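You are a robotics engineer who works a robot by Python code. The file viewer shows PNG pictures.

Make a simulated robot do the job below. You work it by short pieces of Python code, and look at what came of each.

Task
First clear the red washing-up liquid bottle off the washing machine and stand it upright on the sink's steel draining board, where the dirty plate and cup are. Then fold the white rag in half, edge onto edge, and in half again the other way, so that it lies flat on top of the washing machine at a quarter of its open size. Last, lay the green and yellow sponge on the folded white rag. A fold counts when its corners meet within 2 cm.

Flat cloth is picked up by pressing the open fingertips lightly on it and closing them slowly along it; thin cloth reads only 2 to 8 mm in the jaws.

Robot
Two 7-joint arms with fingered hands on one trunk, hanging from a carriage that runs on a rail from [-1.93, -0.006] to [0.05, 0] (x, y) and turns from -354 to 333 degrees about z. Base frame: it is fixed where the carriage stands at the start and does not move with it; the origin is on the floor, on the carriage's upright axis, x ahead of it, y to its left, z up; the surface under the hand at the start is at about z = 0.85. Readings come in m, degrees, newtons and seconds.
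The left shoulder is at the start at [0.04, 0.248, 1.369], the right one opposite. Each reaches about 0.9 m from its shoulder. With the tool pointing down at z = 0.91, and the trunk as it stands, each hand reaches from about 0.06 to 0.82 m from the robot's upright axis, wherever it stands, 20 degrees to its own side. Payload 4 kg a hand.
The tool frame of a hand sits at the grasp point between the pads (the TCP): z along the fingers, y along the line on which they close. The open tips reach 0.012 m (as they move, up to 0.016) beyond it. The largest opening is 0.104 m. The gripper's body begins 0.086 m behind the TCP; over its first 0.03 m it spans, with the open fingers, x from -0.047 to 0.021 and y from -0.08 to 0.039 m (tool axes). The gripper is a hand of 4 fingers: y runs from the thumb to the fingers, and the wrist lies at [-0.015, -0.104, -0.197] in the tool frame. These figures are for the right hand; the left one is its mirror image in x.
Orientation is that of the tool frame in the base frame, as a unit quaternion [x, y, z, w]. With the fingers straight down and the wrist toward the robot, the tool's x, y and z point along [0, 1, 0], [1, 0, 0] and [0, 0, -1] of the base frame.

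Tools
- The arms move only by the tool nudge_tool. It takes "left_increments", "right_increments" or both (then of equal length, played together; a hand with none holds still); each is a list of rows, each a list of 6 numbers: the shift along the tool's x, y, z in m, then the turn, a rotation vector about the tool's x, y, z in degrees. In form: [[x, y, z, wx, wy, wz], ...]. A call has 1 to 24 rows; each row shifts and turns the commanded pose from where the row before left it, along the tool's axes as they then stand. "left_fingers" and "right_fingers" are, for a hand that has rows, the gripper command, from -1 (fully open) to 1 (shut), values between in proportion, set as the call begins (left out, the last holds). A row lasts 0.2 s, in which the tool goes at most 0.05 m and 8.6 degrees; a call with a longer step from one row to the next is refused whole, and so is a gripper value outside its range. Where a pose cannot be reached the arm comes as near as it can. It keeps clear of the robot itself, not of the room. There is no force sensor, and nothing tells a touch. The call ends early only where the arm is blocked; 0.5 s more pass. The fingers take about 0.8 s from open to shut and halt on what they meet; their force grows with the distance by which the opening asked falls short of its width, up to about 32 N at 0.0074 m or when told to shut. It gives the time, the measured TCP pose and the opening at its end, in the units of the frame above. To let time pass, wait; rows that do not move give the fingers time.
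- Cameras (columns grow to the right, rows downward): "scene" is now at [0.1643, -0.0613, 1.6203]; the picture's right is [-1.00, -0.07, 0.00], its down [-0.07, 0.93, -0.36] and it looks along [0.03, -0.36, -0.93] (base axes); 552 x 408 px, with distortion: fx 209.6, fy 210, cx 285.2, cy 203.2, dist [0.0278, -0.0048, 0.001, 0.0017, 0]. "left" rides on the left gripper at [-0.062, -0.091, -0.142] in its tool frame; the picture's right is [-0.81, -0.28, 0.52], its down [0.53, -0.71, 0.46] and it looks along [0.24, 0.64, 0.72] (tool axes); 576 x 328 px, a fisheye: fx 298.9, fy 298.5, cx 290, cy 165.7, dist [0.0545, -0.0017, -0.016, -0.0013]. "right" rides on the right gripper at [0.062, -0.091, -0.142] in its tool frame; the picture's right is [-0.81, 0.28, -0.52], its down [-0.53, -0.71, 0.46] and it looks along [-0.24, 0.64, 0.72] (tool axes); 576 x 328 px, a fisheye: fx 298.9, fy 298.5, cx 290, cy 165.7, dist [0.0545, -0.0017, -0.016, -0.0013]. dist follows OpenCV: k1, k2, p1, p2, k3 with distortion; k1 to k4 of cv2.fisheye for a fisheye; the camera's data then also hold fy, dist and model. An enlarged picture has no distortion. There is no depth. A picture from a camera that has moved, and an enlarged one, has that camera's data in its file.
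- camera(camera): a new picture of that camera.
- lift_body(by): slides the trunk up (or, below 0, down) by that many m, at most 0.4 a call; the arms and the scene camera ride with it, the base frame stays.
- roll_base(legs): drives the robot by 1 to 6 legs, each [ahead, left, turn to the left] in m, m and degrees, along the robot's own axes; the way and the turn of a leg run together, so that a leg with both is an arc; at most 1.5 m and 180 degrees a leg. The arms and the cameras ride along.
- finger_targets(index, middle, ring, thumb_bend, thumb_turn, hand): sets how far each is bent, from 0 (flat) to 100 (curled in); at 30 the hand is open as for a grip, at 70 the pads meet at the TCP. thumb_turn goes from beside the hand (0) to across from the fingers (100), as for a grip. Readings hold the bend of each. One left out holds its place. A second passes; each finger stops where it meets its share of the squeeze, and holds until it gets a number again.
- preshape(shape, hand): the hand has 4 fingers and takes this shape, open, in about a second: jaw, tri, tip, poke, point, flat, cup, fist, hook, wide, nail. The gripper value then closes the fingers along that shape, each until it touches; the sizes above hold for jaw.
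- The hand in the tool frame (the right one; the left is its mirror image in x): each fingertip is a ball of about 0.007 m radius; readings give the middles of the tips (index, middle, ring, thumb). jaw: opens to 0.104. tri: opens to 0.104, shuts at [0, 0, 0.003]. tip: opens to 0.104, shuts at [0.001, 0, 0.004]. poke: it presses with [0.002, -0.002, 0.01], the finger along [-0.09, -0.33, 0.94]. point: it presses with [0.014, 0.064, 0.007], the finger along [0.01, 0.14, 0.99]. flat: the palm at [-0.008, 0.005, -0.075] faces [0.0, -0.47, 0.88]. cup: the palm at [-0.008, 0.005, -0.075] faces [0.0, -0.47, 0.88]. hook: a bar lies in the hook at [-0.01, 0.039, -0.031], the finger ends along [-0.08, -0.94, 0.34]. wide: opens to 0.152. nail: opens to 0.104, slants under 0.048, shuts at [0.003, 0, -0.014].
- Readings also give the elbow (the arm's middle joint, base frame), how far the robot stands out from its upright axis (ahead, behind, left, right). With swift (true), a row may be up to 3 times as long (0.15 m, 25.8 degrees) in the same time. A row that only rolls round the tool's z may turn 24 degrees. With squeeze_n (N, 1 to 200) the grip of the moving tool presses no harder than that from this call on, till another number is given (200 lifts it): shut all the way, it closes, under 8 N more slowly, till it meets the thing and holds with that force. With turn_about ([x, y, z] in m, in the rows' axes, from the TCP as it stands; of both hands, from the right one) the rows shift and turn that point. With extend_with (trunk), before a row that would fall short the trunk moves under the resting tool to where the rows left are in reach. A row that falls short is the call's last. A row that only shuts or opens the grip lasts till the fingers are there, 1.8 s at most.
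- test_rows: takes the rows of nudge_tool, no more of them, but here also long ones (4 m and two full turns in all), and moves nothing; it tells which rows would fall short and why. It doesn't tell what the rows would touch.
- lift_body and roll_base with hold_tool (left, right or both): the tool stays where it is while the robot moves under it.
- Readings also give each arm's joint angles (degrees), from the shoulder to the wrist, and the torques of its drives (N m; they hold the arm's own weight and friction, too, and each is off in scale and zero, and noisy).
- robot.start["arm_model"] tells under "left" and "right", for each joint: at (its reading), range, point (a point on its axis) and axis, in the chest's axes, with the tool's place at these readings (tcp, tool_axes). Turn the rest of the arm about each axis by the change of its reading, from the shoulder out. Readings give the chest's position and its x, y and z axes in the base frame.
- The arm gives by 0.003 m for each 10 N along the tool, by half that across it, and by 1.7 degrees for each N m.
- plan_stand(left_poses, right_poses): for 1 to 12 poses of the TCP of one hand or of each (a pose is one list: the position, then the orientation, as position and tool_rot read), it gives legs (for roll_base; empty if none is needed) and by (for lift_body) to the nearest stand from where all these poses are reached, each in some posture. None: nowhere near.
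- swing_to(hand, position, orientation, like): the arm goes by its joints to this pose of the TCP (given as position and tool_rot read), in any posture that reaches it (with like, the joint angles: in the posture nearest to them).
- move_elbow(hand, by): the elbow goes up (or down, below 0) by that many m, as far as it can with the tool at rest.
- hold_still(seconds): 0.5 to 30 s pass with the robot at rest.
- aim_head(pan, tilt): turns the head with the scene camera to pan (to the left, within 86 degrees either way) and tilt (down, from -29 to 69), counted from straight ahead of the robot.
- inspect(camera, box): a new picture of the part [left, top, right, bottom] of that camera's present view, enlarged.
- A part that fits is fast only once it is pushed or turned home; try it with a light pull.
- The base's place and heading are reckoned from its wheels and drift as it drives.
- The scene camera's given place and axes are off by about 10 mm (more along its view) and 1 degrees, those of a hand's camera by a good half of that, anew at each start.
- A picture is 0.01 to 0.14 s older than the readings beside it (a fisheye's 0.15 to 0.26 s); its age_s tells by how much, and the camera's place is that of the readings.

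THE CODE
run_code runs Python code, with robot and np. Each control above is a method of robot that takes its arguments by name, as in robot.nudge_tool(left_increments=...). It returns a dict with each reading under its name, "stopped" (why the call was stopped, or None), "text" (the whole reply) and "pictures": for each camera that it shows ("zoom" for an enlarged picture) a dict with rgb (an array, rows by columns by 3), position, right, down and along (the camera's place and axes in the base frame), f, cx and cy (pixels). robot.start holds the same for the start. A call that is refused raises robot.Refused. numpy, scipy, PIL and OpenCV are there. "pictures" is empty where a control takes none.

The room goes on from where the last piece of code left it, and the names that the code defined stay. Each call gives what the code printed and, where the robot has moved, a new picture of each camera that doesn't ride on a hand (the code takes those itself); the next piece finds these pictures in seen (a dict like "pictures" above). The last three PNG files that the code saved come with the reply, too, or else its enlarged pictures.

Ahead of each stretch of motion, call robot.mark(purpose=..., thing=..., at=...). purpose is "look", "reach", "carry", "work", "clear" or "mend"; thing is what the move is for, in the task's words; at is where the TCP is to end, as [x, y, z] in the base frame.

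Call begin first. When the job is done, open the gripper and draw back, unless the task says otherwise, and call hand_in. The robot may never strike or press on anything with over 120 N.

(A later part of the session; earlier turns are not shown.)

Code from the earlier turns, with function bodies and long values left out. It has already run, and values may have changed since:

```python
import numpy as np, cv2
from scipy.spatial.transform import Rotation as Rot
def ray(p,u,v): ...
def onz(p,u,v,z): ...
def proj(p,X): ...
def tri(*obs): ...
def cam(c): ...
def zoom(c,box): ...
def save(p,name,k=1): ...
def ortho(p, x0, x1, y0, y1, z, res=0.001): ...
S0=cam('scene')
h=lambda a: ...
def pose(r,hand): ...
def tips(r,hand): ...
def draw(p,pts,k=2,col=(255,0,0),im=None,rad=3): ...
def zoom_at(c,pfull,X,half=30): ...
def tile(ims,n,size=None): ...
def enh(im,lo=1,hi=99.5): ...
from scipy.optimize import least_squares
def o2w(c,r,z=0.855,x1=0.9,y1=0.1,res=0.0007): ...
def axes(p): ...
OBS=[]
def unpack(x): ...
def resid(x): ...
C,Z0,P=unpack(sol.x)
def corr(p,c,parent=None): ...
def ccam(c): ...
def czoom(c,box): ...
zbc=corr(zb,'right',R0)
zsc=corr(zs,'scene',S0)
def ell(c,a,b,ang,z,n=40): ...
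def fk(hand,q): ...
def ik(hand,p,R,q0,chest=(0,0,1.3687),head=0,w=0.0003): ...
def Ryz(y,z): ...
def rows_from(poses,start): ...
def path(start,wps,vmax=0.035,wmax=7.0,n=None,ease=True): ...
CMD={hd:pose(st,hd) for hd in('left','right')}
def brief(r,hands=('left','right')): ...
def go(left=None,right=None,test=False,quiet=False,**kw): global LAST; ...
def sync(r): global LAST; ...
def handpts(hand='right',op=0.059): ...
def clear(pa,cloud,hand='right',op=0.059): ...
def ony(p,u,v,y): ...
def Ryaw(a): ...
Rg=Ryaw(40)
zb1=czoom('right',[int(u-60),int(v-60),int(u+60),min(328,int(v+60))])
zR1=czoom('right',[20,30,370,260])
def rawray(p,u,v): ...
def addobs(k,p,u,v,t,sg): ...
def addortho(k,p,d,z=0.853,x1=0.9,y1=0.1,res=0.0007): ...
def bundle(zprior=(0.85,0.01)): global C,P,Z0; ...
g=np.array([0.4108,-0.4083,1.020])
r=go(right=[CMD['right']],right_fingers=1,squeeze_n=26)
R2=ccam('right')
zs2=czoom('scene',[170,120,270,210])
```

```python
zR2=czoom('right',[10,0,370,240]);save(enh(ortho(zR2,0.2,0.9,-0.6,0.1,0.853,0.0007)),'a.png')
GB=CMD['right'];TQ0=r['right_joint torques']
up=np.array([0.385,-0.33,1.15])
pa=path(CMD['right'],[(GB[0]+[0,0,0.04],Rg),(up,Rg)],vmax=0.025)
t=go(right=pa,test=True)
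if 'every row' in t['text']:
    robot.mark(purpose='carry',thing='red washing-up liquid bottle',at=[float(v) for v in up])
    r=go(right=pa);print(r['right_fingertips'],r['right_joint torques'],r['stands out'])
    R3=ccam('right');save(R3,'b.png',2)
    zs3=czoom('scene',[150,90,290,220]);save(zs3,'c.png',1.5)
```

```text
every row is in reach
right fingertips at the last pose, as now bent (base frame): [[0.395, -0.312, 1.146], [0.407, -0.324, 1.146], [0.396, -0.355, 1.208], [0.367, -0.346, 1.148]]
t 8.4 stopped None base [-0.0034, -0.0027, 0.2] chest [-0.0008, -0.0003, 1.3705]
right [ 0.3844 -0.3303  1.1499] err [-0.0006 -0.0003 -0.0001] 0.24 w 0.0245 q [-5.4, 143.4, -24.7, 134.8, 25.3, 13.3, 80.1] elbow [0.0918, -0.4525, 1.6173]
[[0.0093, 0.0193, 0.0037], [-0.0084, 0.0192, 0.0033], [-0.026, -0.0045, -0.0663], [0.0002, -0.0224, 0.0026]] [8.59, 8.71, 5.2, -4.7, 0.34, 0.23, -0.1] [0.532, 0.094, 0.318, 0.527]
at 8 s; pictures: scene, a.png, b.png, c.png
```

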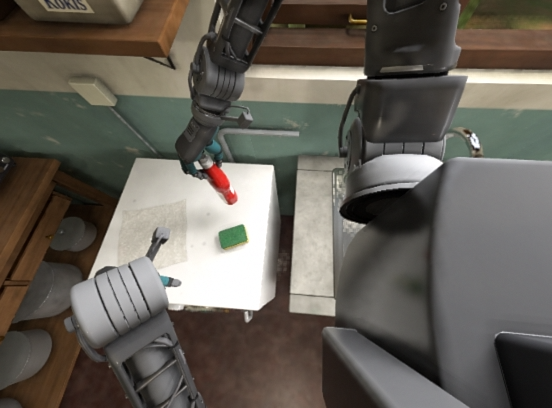

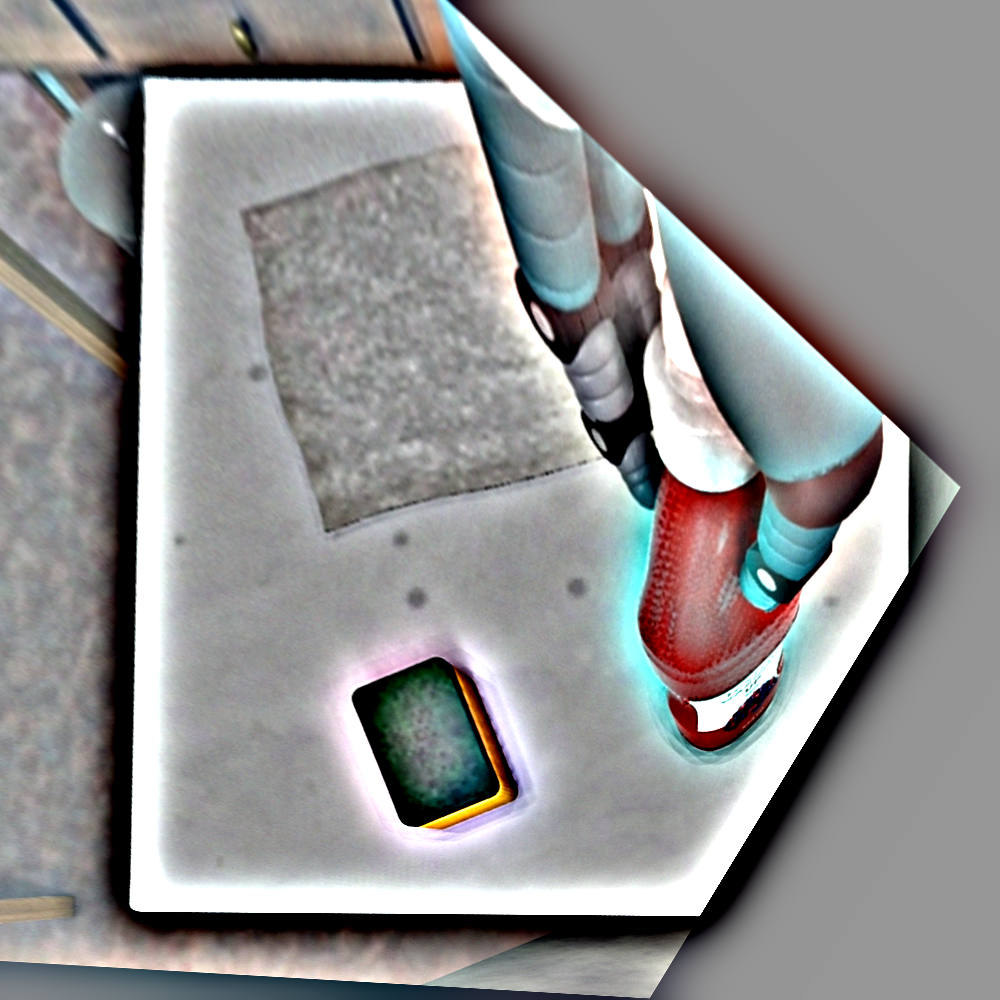

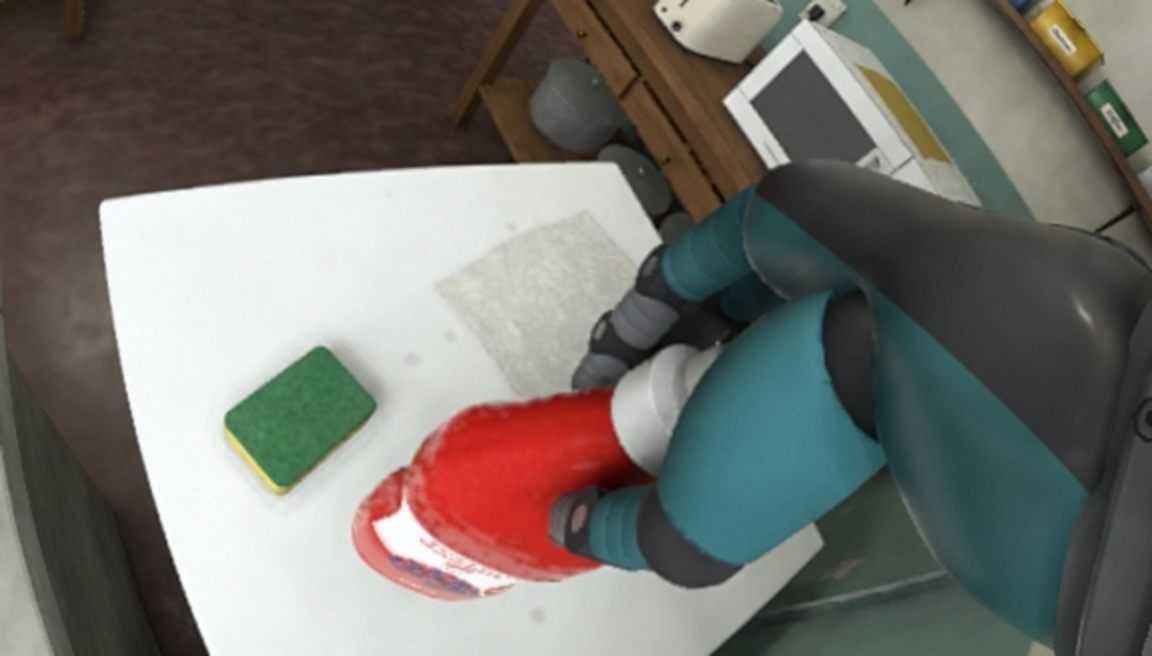

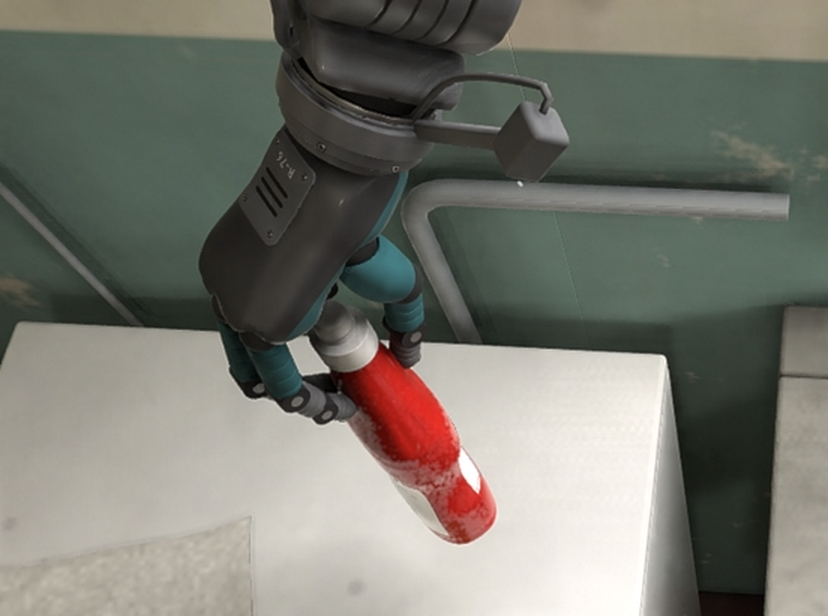

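```python
addortho('R',zR2,{'s2':(257,373),'s3':(401,539),'s4':(417,598),'s5':(577,588),'t':(180,540),'fL':(243,210),'nL':(327,534),'m1':(145,76),'m3':(130,911)})
bundle()
robot.mark(purpose='look',thing='sink and draining board',at=[float(v) for v in up])
r=robot.aim_head(pan=-86,tilt=38);LAST=r
S2=ccam('scene');save(S2,'a.png',2)
```

```text
cost 29.2782010718317 Z0 0.8525666991570896 +- 0.0027437178720214842
L [0.0015 0.0018 0.0059] [-0.2553 -0.1477 -0.0402]
R [-0.0051 -0.0018  0.0062] [-0.0303 -0.4172  0.1687]
S [-0.0033 -0.0018  0.0042] [ 0.3493 -0.4656  0.1552]
L [ 0.3667 -0.12    1.2963] [-0.0001  0.0002  0.0001] [-0.0941 -0.0638 -0.0155]
R [ 0.2976 -0.4189  1.2558] [0.001  0.0003 0.0004] [-0.3822  0.4629  0.4841]
R [ 0.3016 -0.42    1.1611] [-0.0001 -0.0003 -0.0001] [ 0.3371 -0.112  -0.1826]
R [ 0.3375 -0.424   1.29  ] [-0.0002  0.0002 -0.0002] [-0.0254 -0.1866 -0.2442]
S [ 0.1643 -0.0613  1.6203] [-0. -0.  0.] [ 0.0285 -0.038   0.0127]
at 10 s; pictures: scene, a.png
```

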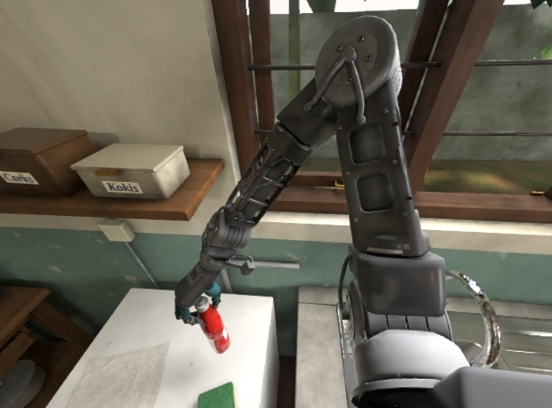

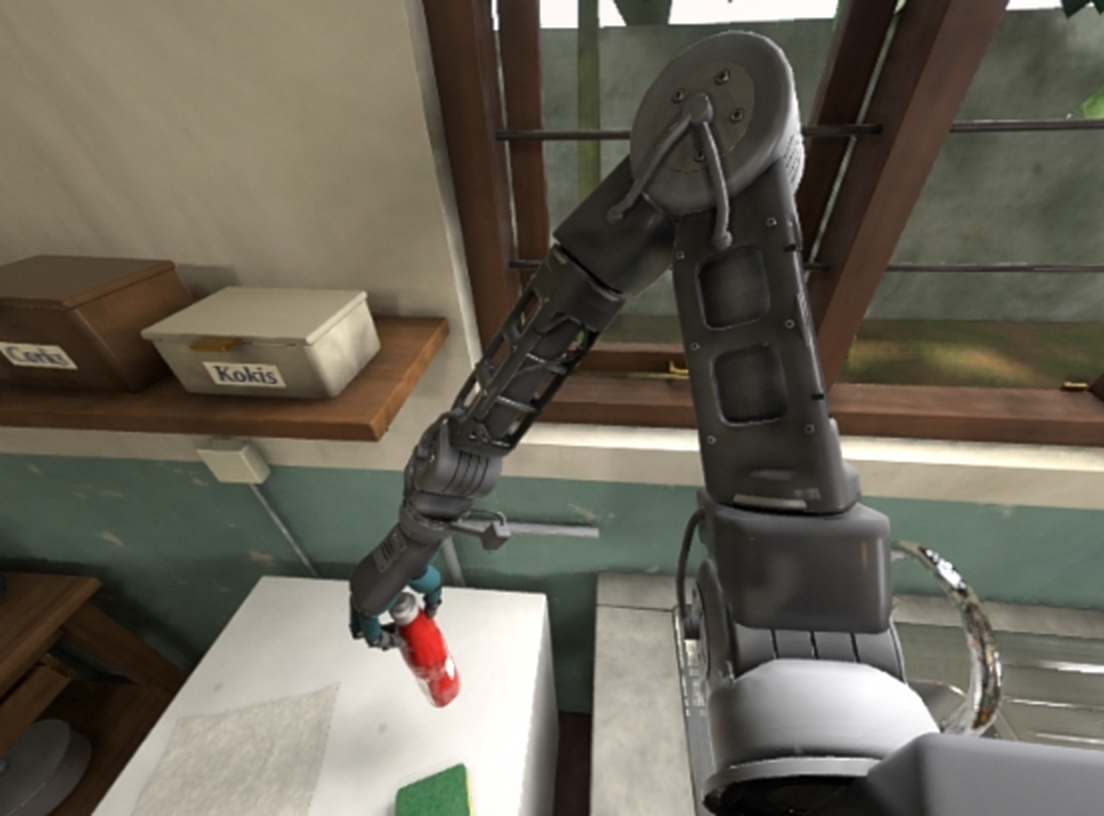

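```python
sh=ony(S2,h(447),h(319),-0.595);print('shelf',sh,onz(S2,h(374),h(425),sh[2]))
print(S2['position'])
for y in(-0.5,-0.4,-0.3): print('tap',ony(S2,h(905),h(548),y),ony(S2,h(988),h(680),y))
robot.mark(purpose='carry',thing='red washing-up liquid bottle',at=[0.035,-0.33,1.15])
r=robot.roll_base(legs=[[-0.35,0,0]]);sync(r);brief(r)
S3=ccam('scene');save(S3,'a.png',2)
```

```text
shelf [ 0.3727 -0.595   1.4182] [ 0.3723 -0.3795  1.4182]
[ 0.1704 -0.1019  1.6634]
tap [-0.277  -0.5     1.1235] [-0.5971 -0.5     0.733 ]
tap [-0.1646 -0.4     1.2592] [-0.4043 -0.4     0.9667]
tap [-0.0522 -0.3     1.3948] [-0.2115 -0.3     1.2005]
t 12.3 stopped None base [-0.3544, 0.0006, -0.1] chest [-0.3514, 0.0001, 1.3699]
left [ 0.1043 -0.0597  1.1532] err [0. 0. 0.] 0.0 w 0.1036 q [41.5, 0.7, -53.0, 112.7, 4.4, -114.9, 54.7] elbow [-0.0813, 0.2229, 1.1393]
right [ 0.0312 -0.332   1.1506] err [0. 0. 0.] 0.0 w 0.0244 q [-5.4, 143.3, -24.8, 134.6, 25.4, 13.4, 80.0] elbow [-0.2633, -0.452, 1.6173]
at 12 s; pictures: scene, a.png
```

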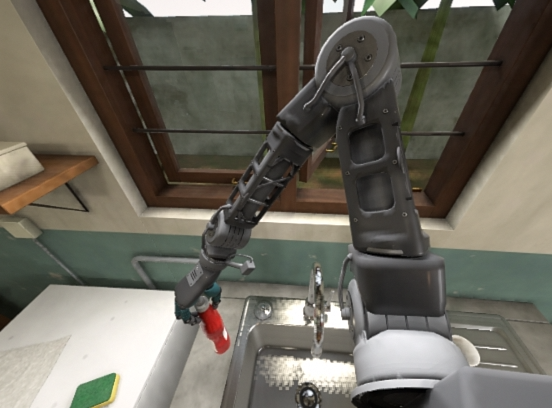

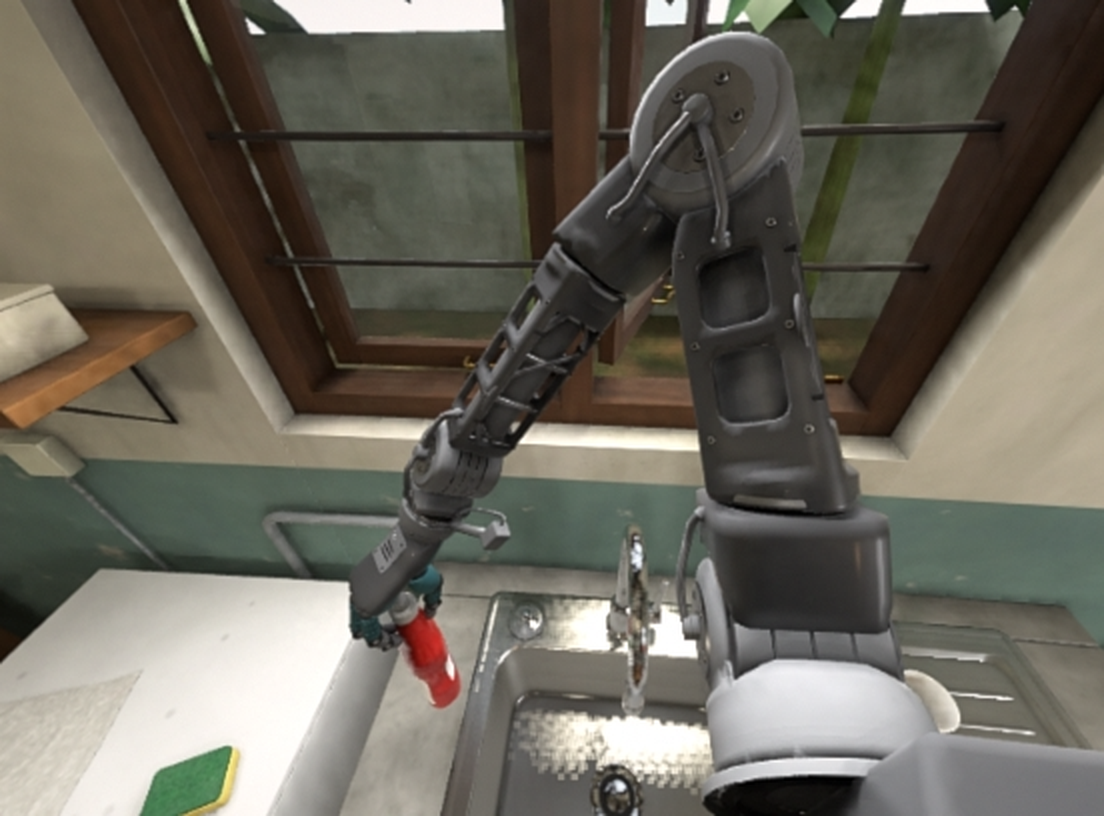

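```python
def onx(p,u,v,x):
    o,d=ray(p,u,v); return o+d*(x-o[0])/d[0]
print('tap base',onz(S3,h(632),h(640),0.87), 'spout',tri((S3,h(632),h(708)),(S2,h(950),h(725))))
for xx in(-0.25,-0.27):
    print(xx,[onx(S2,h(u),h(v),xx) for u,v in[(900,545),(930,548),(965,580),(990,630),(1002,690),(990,732),(950,725)]])
print('board',[onz(S3,h(u),h(v),0.865) for u,v in[(495,594),(1000,630),(1065,606),(1068,738)]])
print('cup',onz(S3,h(930),h(700),0.95))
print('window',[ony(S3,h(u),h(v),-0.595) for u,v in[(280,431),(903,459)]],onz(S3,h(575),h(424),1.2))
z6=czoom('scene',[400,280,552,400]);save(z6,'a.png',1.5)
z7=czoom('scene',[270,240,360,380]);save(z7,'b.png',1.5)
```

```text
tap base [-0.2606 -0.455   0.87  ] spout (array([-0.236 , -0.2934,  1.0808]), [0.0063, 0.0063])
-0.25 [array([-0.25  , -0.4839,  1.1512]), array([-0.25  , -0.4516,  1.1928]), array([-0.25  , -0.4002,  1.2084]), array([-0.25  , -0.3515,  1.196 ]), array([-0.25  , -0.3078,  1.1629]), array([-0.25  , -0.2858,  1.1152]), array([-0.25  , -0.3064,  1.0623])]
-0.27 [array([-0.27  , -0.5021,  1.1268]), array([-0.27  , -0.4682,  1.1704]), array([-0.27  , -0.4144,  1.1867]), array([-0.27  , -0.3634,  1.1738]), array([-0.27  , -0.3176,  1.1391]), array([-0.27  , -0.2946,  1.0891]), array([-0.27  , -0.3161,  1.0337])]
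board [array([ 0.0039, -0.524 ,  0.865 ]), array([-0.9195, -0.529 ,  0.865 ]), array([-1.0693, -0.5854,  0.865 ]), array([-0.9048, -0.3717,  0.865 ])]
cup [-0.6729 -0.373   0.95  ]
window [array([ 0.337 , -0.595 ,  1.2092]), array([-0.6404, -0.595 ,  1.2088])] [-0.1464 -0.6538  1.2   ]
at 12 s; pictures: a.png, b.png
```

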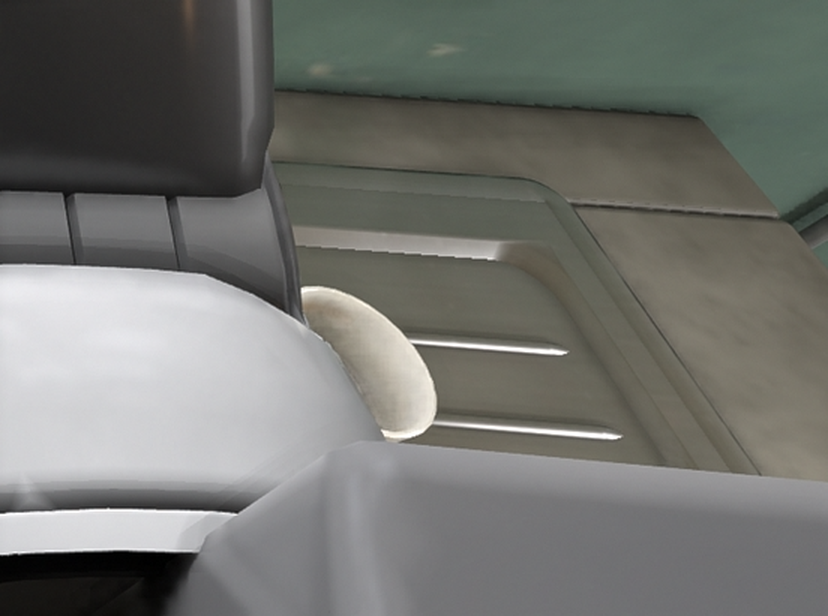

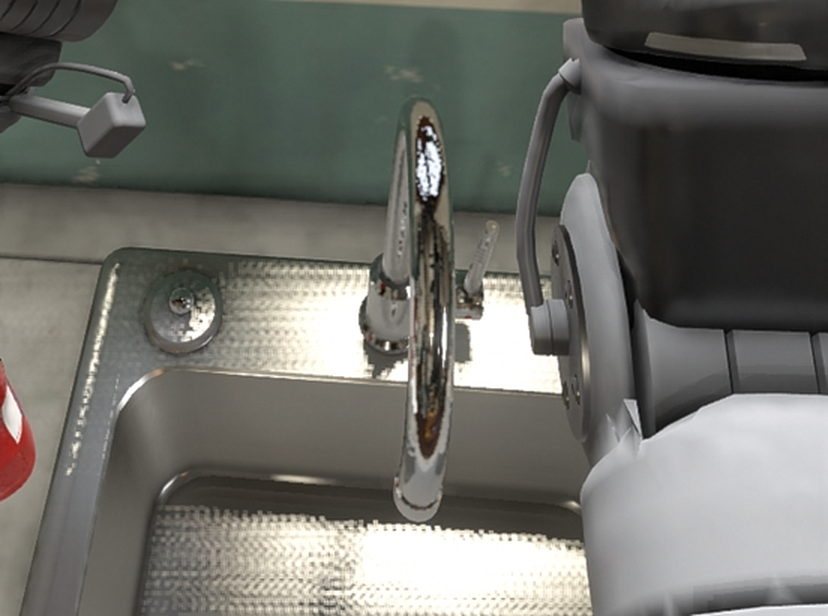

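```python
def leg(dx,h0,dth):
    th=np.radians(dth);a=-np.radians(h0)-th/2;s=np.sinc(th/2/np.pi)
    return [float(dx*np.cos(a)/s),float(dx*np.sin(a)/s),float(dth)]
r=robot.aim_head(pan=-86,tilt=69)
robot.mark(purpose='carry',thing='red washing-up liquid bottle',at=[-0.49,-0.14,1.15])
r=robot.roll_base(legs=[leg(-0.14,-0.1,25),leg(-0.49,24.9,0)]);sync(r);brief(r);print(r['text'][:300])
S4=ccam('scene');save(S4,'a.png',2)
R4=ccam('right');save(R4,'b.png',2)
L4=ccam('left');save(L4,'c.png',2)
```

```text
t 18.1 stopped None base [-0.9869, -0.0059, 25.4] chest [-0.9848, -0.0033, 1.3699]
left [-0.549   0.1394  1.1539] err [0. 0. 0.] 0.0 w 0.1036 q [41.5, 0.7, -53.0, 112.7, 4.4, -114.9, 54.7] elbow [-0.8375, 0.3186, 1.1381]
right [-0.4961 -0.1375  1.1502] err [0. 0. 0.] 0.0 w 0.0244 q [-5.4, 143.2, -24.8, 134.6, 25.4, 13.4, 80.0] elbow [-0.7063, -0.3755, 1.6174]
time_s: 18.1
left_position: [-0.549, 0.1394, 1.1539]
left_tool_rot: [0.536, 0.844, 0.0, 0.0]
left_width: 0.1036
left_shape: jaw
left_bend: [30.0, 30.0, 30.0, 30.0, 97.0]
left_fingertips: [[-0.0055, 0.0576, 0.003], [0.0111, 0.0589, 0.0045], [0.0282, 0.06, -0.0001], [0.0002, -0.0599, 0.0016]]
left_joi
at 18 s; pictures: scene, a.png, b.png, c.png
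```

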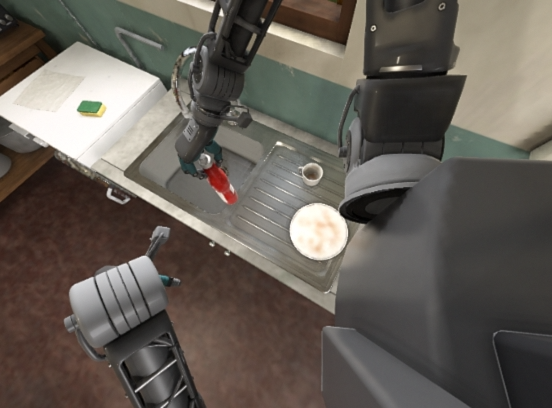

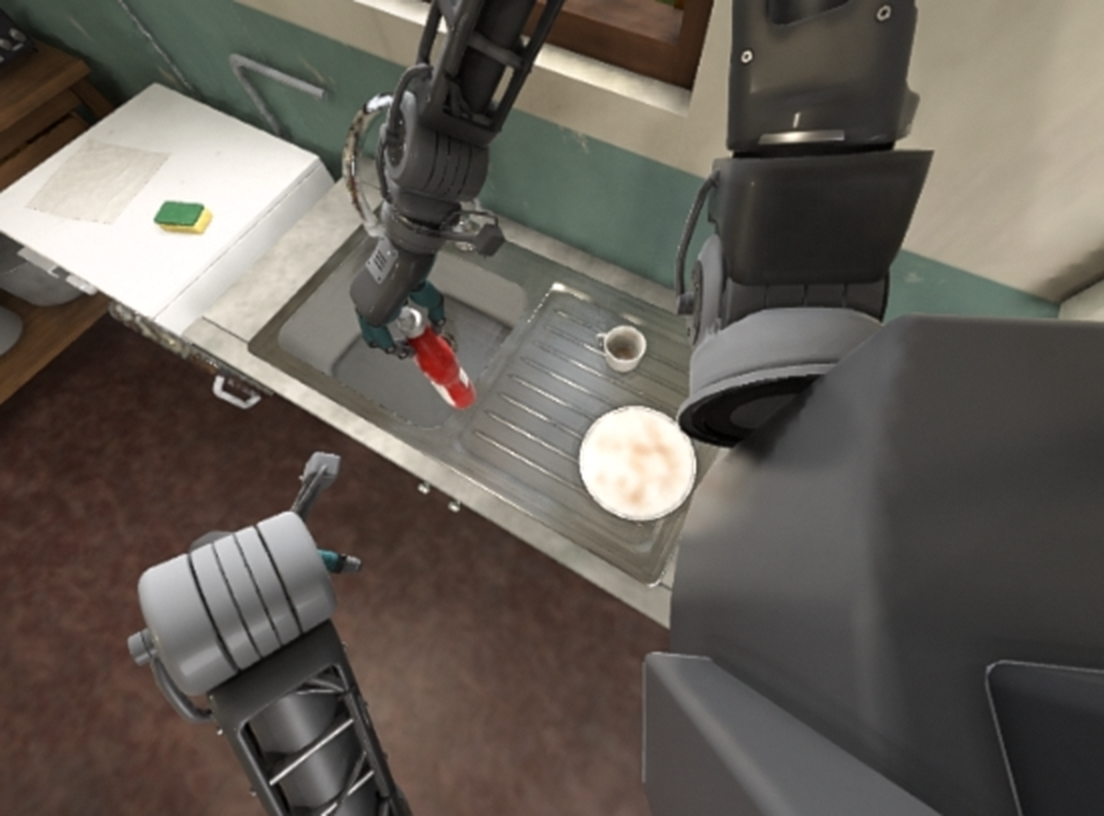

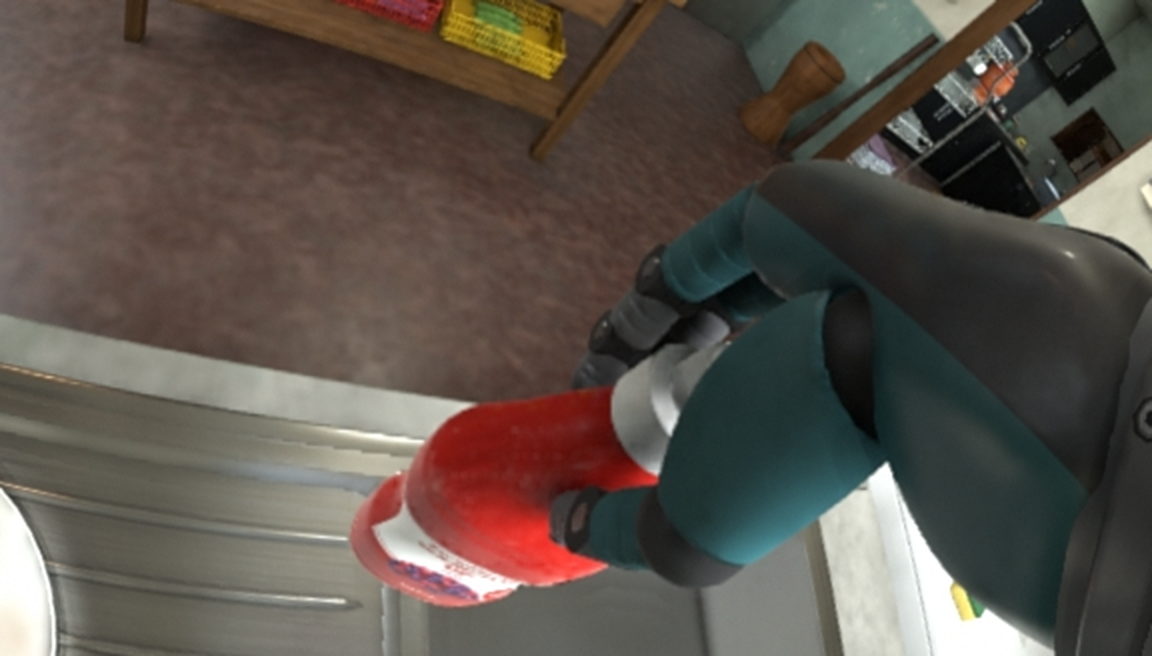

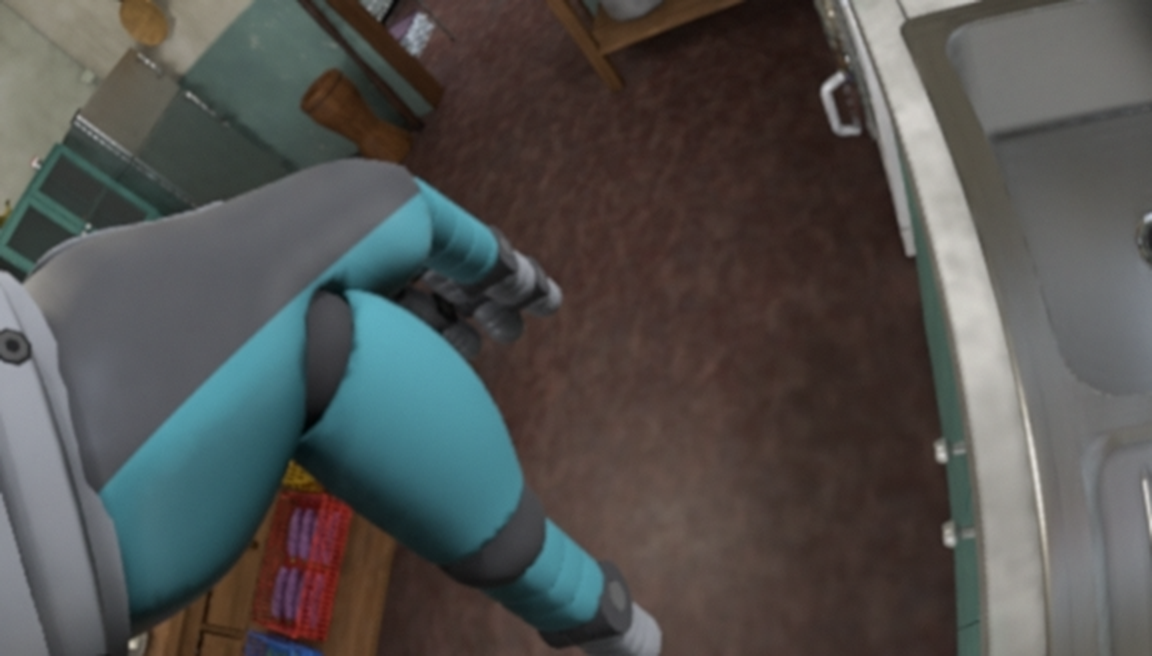

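```python
zS4=czoom('scene',[215,130,355,290]);zR4=czoom('right',[0,150,260,328]);zL4=czoom('left',[470,160,576,328])
zS4b=czoom('scene',[225,165,305,245])
for n,p in[('a',zS4),('b',zR4),('c',zL4)]:
    save(ortho(p,-0.95,-0.35,-0.6,0.05,0.86,0.0006),n+'.png')
```

```text
at 18 s; pictures: a.png, b.png, c.png
```

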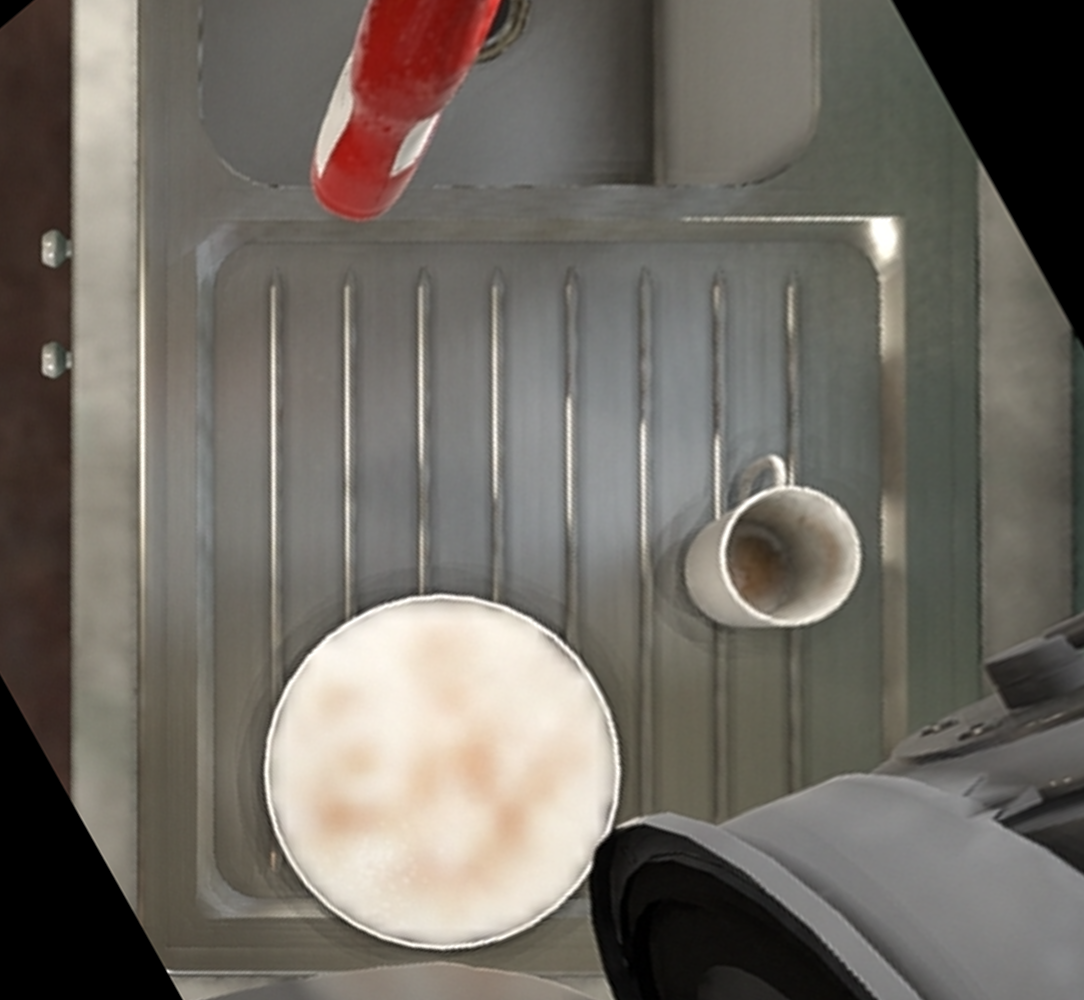

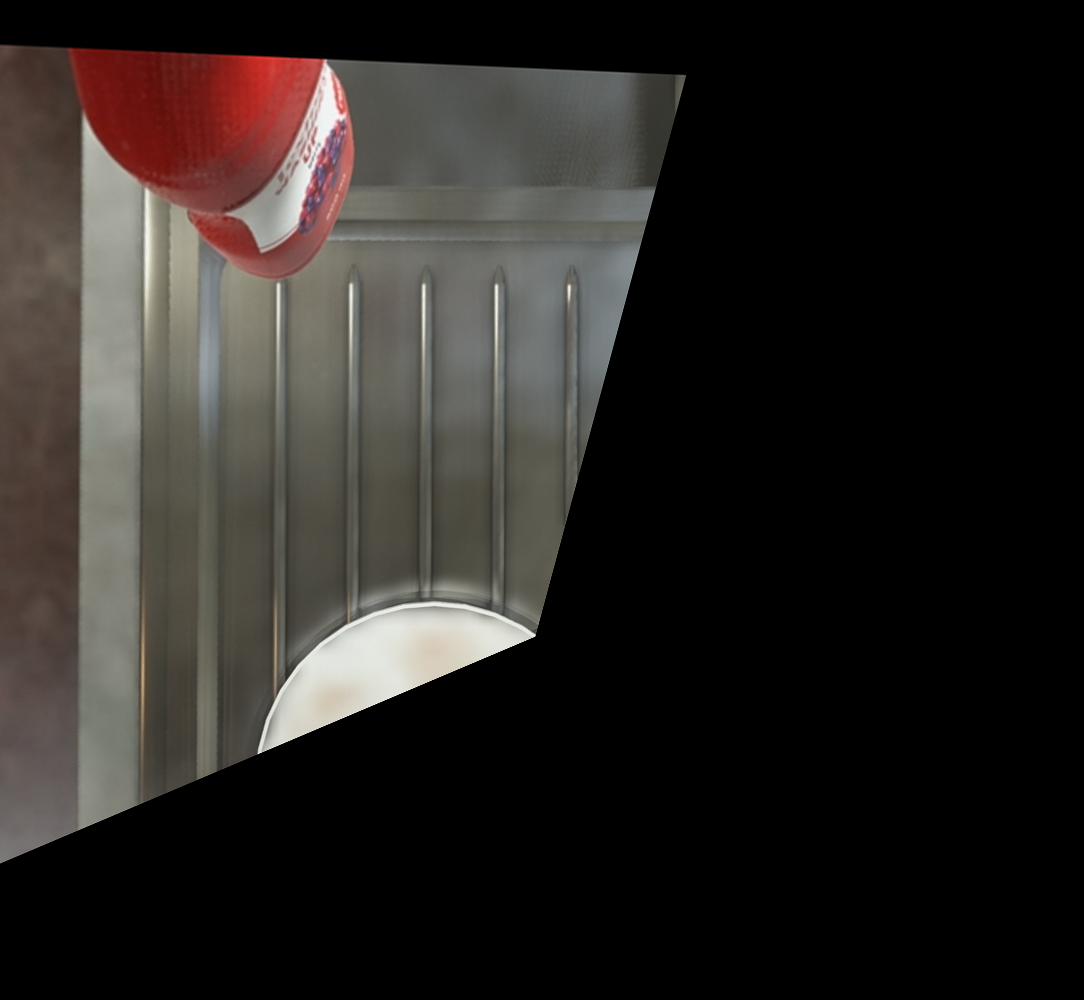

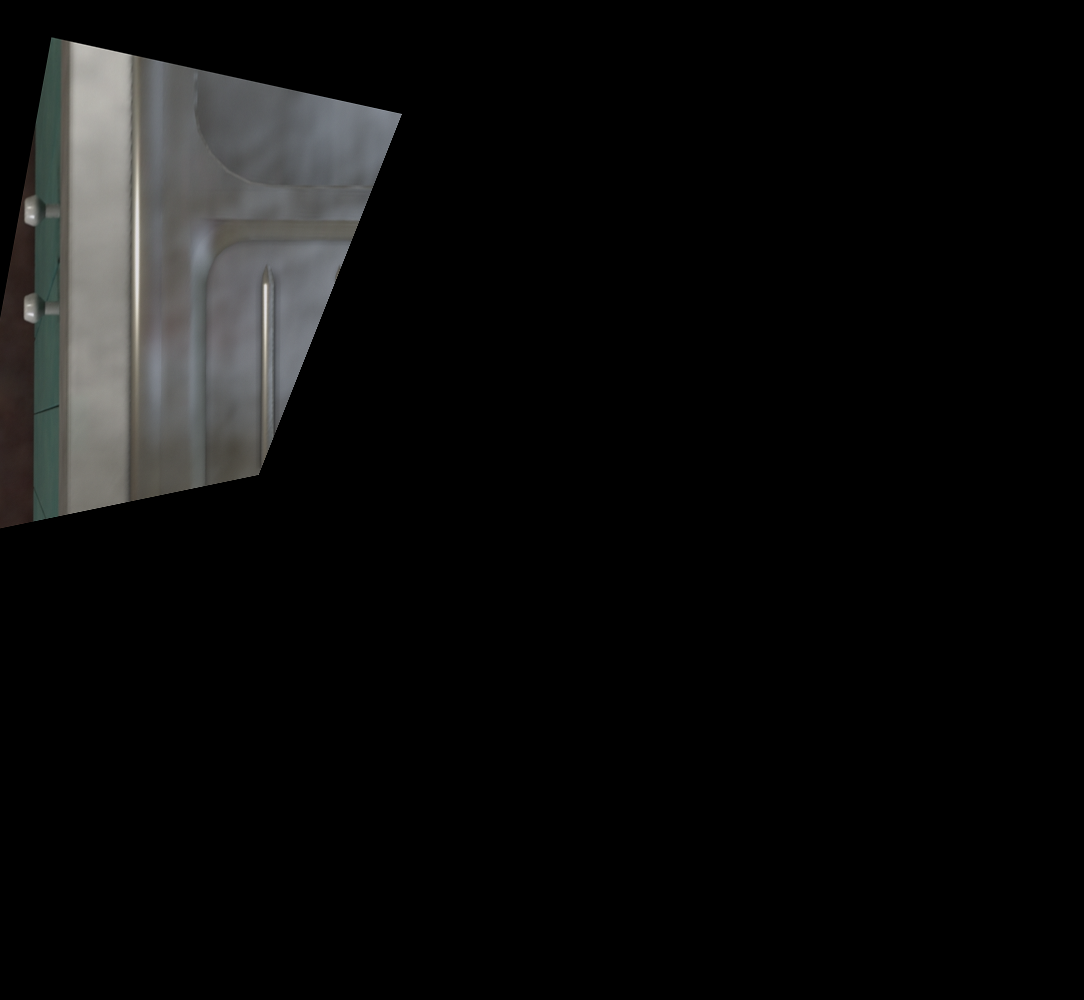

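```python
def ob(p,c,r_,z=0.86,x1=-0.35,y1=0.05,res=0.0006):
    u,v=proj(p,o2w(c,r_,z,x1,y1,res))[0];return (p,u,v)
print('rib1',tri(ob(zS4,276,268),ob(zR4,282,265),ob(zL4,268,265)),tri(ob(zR4,282,265),ob(zL4,268,265)))
for a,b in[((350,268),(354,265)),((424,267),(427,265)),((498,267),(500,265)),((571,267),(572,264))]:
    print(tri(ob(zS4,*a),ob(zR4,*b)),onz(*ob(zS4,*a),0.848),onz(*ob(zR4,*b),0.848))
print('counter edge',tri(ob(zR4,82,300),ob(zL4,70,300)),'steel edge',tri(ob(zR4,143,300),ob(zL4,132,300)))
print('plate',tri(ob(zS4,443,596),ob(zR4,435,603)))
print(R4['position'],L4['position'],S4['position'])
pc=np.array([-0.585,-0.226])
for yaw in(0,20,65.4,180):
    Rp=Ryaw(yaw);t_=np.r_[pc,1.016]
    pa=path(CMD['right'],[(t_+[0,0,0.05],Rp),(t_,Rp)],vmax=0.025)
    q=np.array(LAST['right_joint angles'])
    for p_,R_ in pa: q,e,er,pts=ik('right',p_,R_,q,chest=LAST['chest position'],head=25.4)
    print(yaw,len(pa),q.round(0),e,pts[3],pts[5]);go(right=pa[:24],test=True)
```

```text
rib1 (array([-0.5057, -0.1169,  0.8456]), [0.0011, 0.0004, 0.0008]) (array([-0.5058, -0.1165,  0.8443]), [0.0, 0.0])
(array([-0.5073, -0.1619,  0.8514]), [0.0001, 0.0001]) [-0.506  -0.1627  0.848 ] [-0.5065 -0.1616  0.848 ]
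(array([-0.5075, -0.2064,  0.853 ]), [0.0001, 0.0001]) [-0.5054 -0.2078  0.848 ] [-0.5065 -0.2066  0.848 ]
(array([-0.5077, -0.2508,  0.8539]), [0.0, 0.0]) [-0.5054 -0.2529  0.848 ] [-0.5065 -0.2516  0.848 ]
(array([-0.5071, -0.2952,  0.8528]), [0.0003, 0.0003]) [-0.5054 -0.2974  0.848 ] [-0.5059 -0.2961  0.848 ]
counter edge (array([-0.5279,  0.0068,  0.8467]), [0.0, 0.0]) steel edge (array([-0.5281, -0.0313,  0.8478]), [0.0, 0.0])
plate (array([-0.7087, -0.2112,  0.8727]), [0.0009, 0.0009])
[-0.5939 -0.1914  1.2852] [-0.6016  0.0467  1.2911] [-0.806   0.0104  1.6177]
0 14 [-43. 145. -27. 144. -13. -47. 172.] 0.03687298512932398 [-0.5817 -0.3054  1.5414] [-0.6436 -0.2624  1.1966]
right hand would fall short: row 4, 5, 6, 7, 8, 9, 10, 11 (row 4: joint 4 at its end (1 is at the shoulder); short by 0.021 m and 7.0 degrees; the last pose is in reach with the trunk moved by 0.1 m; with extend_with the robot looks for a place from which the rows are in reach)
right fingertips at the last pose, as now bent (base frame): [[-0.566, -0.218, 1.013], [-0.565, -0.235, 1.012], [-0.59, -0.252, 1.082], [-0.608, -0.227, 1.013]]
20 11 [-41. 145. -36. 144. -40. -48. 172.] 0.020860698715479842 [-0.5887 -0.312   1.5479] [-0.6519 -0.2965  1.2011]
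right hand would fall short: row 3, 4, 5, 6, 7, 8 (row 3: joint 4 at its end (1 is at the shoulder); short by 0.01 m and 2.0 degrees; the last pose is in reach with the trunk moved by 0.05 m; with extend_with the robot looks for a place from which the rows are in reach)
right fingertips at the last pose, as now bent (base frame): [[-0.57, -0.212, 1.013], [-0.564, -0.227, 1.012], [-0.581, -0.252, 1.082], [-0.607, -0.234, 1.013]]
65.4 10 [ 14. 120. -67. 138.  12.   3.  56.] 5.381723471989213e-07 [-0.7335 -0.4866  1.5048] [-0.6148 -0.3272  1.2132]
every row is in reach
right fingertips at the last pose, as now bent (base frame): [[-0.585, -0.206, 1.013], [-0.57, -0.212, 1.012], [-0.565, -0.242, 1.082], [-0.595, -0.248, 1.013]]
180 23 [-42. 138.  -8. 120. -32.  53.  27.] 4.6483512738869117e-07 [-0.5842 -0.331   1.5285] [-0.4806 -0.211   1.2132]
every row is in reach
right fingertips at the last pose, as now bent (base frame): [[-0.604, -0.236, 1.013], [-0.605, -0.219, 1.012], [-0.58, -0.202, 1.082], [-0.562, -0.227, 1.013]]
at 18 s; pictures: scene
```

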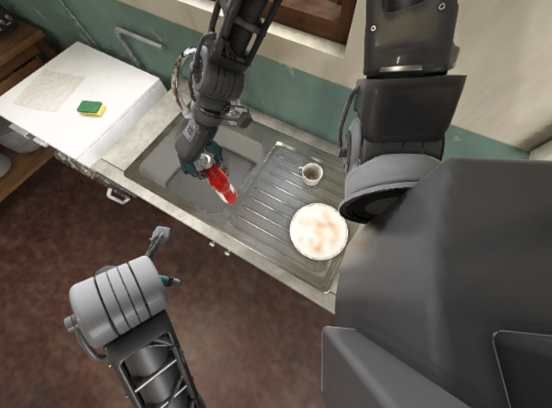

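```python
for back in(0.10,0.14):
  for py in(-0.184,-0.229):
    for yaw in(5,20):
        Rp=Ryaw(yaw);t_=np.array([-0.59+back,py,1.016])
        pa=path(CMD['right'],[(t_+[0,0,0.045],Rp),(t_,Rp)],vmax=0.025)
        q=np.array(LAST['right_joint angles']);mx=0
        for p_,R_ in pa: q,e,er,pts=ik('right',p_,R_,q,chest=LAST['chest position'],head=25.4);mx=max(mx,q[3])
        t=robot.test_rows(right_increments=rows_from(pa,CMD['right']))
        print(back,py,yaw,len(pa),q.round(0),round(mx),pts[3],t['text'][:60])
```

```text
0.1 -0.184 5 13 [-12. 103. -27. 139.  22. -55. 102.] 144 [-0.6698 -0.4822  1.4217] every row is in reach
right fingertips at the last pose, as 
0.1 -0.184 20 10 [ -5. 107. -35. 137.  19. -39.  93.] 141 [-0.6777 -0.4812  1.4464] every row is in reach
right fingertips at the last pose, as 
0.1 -0.229 5 13 [  6. 108. -49. 139.  18. -46. 103.] 143 [-0.6971 -0.4904  1.4527] every row is in reach
right fingertips at the last pose, as 
0.1 -0.229 20 10 [ 11. 111. -54. 136.  15. -31.  93.] 140 [-0.7082 -0.4919  1.4652] every row is in reach
right fingertips at the last pose, as 
0.14 -0.184 5 13 [-27. 108. -11. 133.  26. -49. 104.] 137 [-0.6453 -0.4598  1.4426] every row is in reach
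right fingertips at the last pose, as 
0.14 -0.184 20 10 [-18. 109. -21. 131.  24. -35.  92.] 135 [-0.6582 -0.4666  1.4522] every row is in reach
right fingertips at the last pose, as 
0.14 -0.229 5 13 [ -5. 108. -35. 132.  24. -43. 101.] 136 [-0.6789 -0.4804  1.4519] every row is in reach
right fingertips at the last pose, as 
0.14 -0.229 20 10 [ -1. 111. -41. 130.  22. -28.  90.] 135 [-0.6862 -0.4804  1.465 ] every row is in reach
right fingertips at the last pose, as
at 18 s; pictures: scene
```

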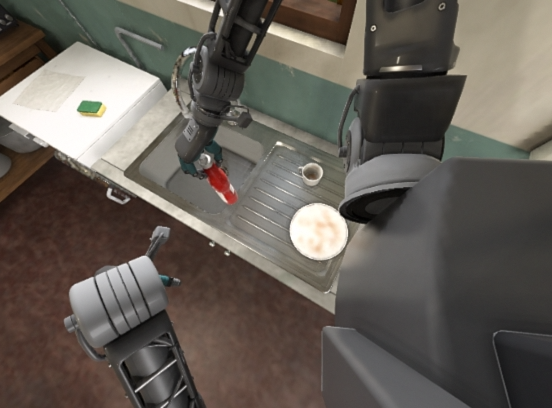

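```python
Rp=Ryaw(15);xo=Rp.apply([-0.003,0,0]);tp=np.array([-0.59,-0.229,1.016])+xo
robot.mark(purpose='carry',thing='red washing-up liquid bottle',at=[float(v) for v in tp])
r=robot.roll_base(legs=[leg(-0.13,25.4,0)]);sync(r);brief(r,['right'])
pa=path(CMD['right'],[(tp+[0,0,0.03],Rp)],vmax=0.025)
t=go(right=pa,test=True)
if 'every row' in t['text']:
    r=go(right=pa);print(r['right_fingertips'],r['right_joint torques'])
    R5=ccam('right');save(R5,'a.png',2)
    S5=ccam('scene');u,v=proj(S5,tp-[0,0,0.1])[0]
    zS5=czoom('scene',[int(u-50),int(v-45),int(u+50),int(v+45)])
    save(draw(zS5,ell(tp[:2]-xo[:2],0.04,0.024,np.radians(-75),0.848),1.5,rad=1),'b.png')
    zR5=czoom('right',[100,150,330,328]);save(ortho(zR5,-0.95,-0.35,-0.6,0.05,0.848,0.0006),'c.png')
```

```text
t 19.6 stopped None base [-1.1155, -0.0012, 25.2] chest [-1.115, -0.0028, 1.3691]
right [-0.626  -0.1391  1.1504] err [0. 0. 0.] 0.0 w 0.0244 q [-5.4, 143.2, -24.8, 134.7, 25.4, 13.4, 80.0] elbow [-0.8384, -0.3746, 1.6197]
every row is in reach
right fingertips at the last pose, as now bent (base frame): [[-0.573, -0.219, 1.043], [-0.568, -0.235, 1.042], [-0.587, -0.258, 1.112], [-0.612, -0.238, 1.043]]
t 22.4 stopped None base [-1.1126, -0.0009, 25.1] chest [-1.1153, -0.0027, 1.3692]
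right [-0.5898 -0.2327  1.0462] err [-0.0006 -0.0008  0.0002] 0.32 w 0.0244 q [4.9, 115.1, -43.2, 134.6, 26.6, -31.8, 92.4] elbow [-0.8333, -0.4806, 1.4905]
[[0.0097, 0.0192, 0.0022], [-0.0084, 0.0192, 0.0033], [-0.026, -0.0045, -0.0663], [0.0011, -0.0224, 0.0032]] [6.63, 12.73, 7.9, -0.48, -0.45, -0.08, -0.09]
at 22 s; pictures: scene, a.png, b.png, c.png
```

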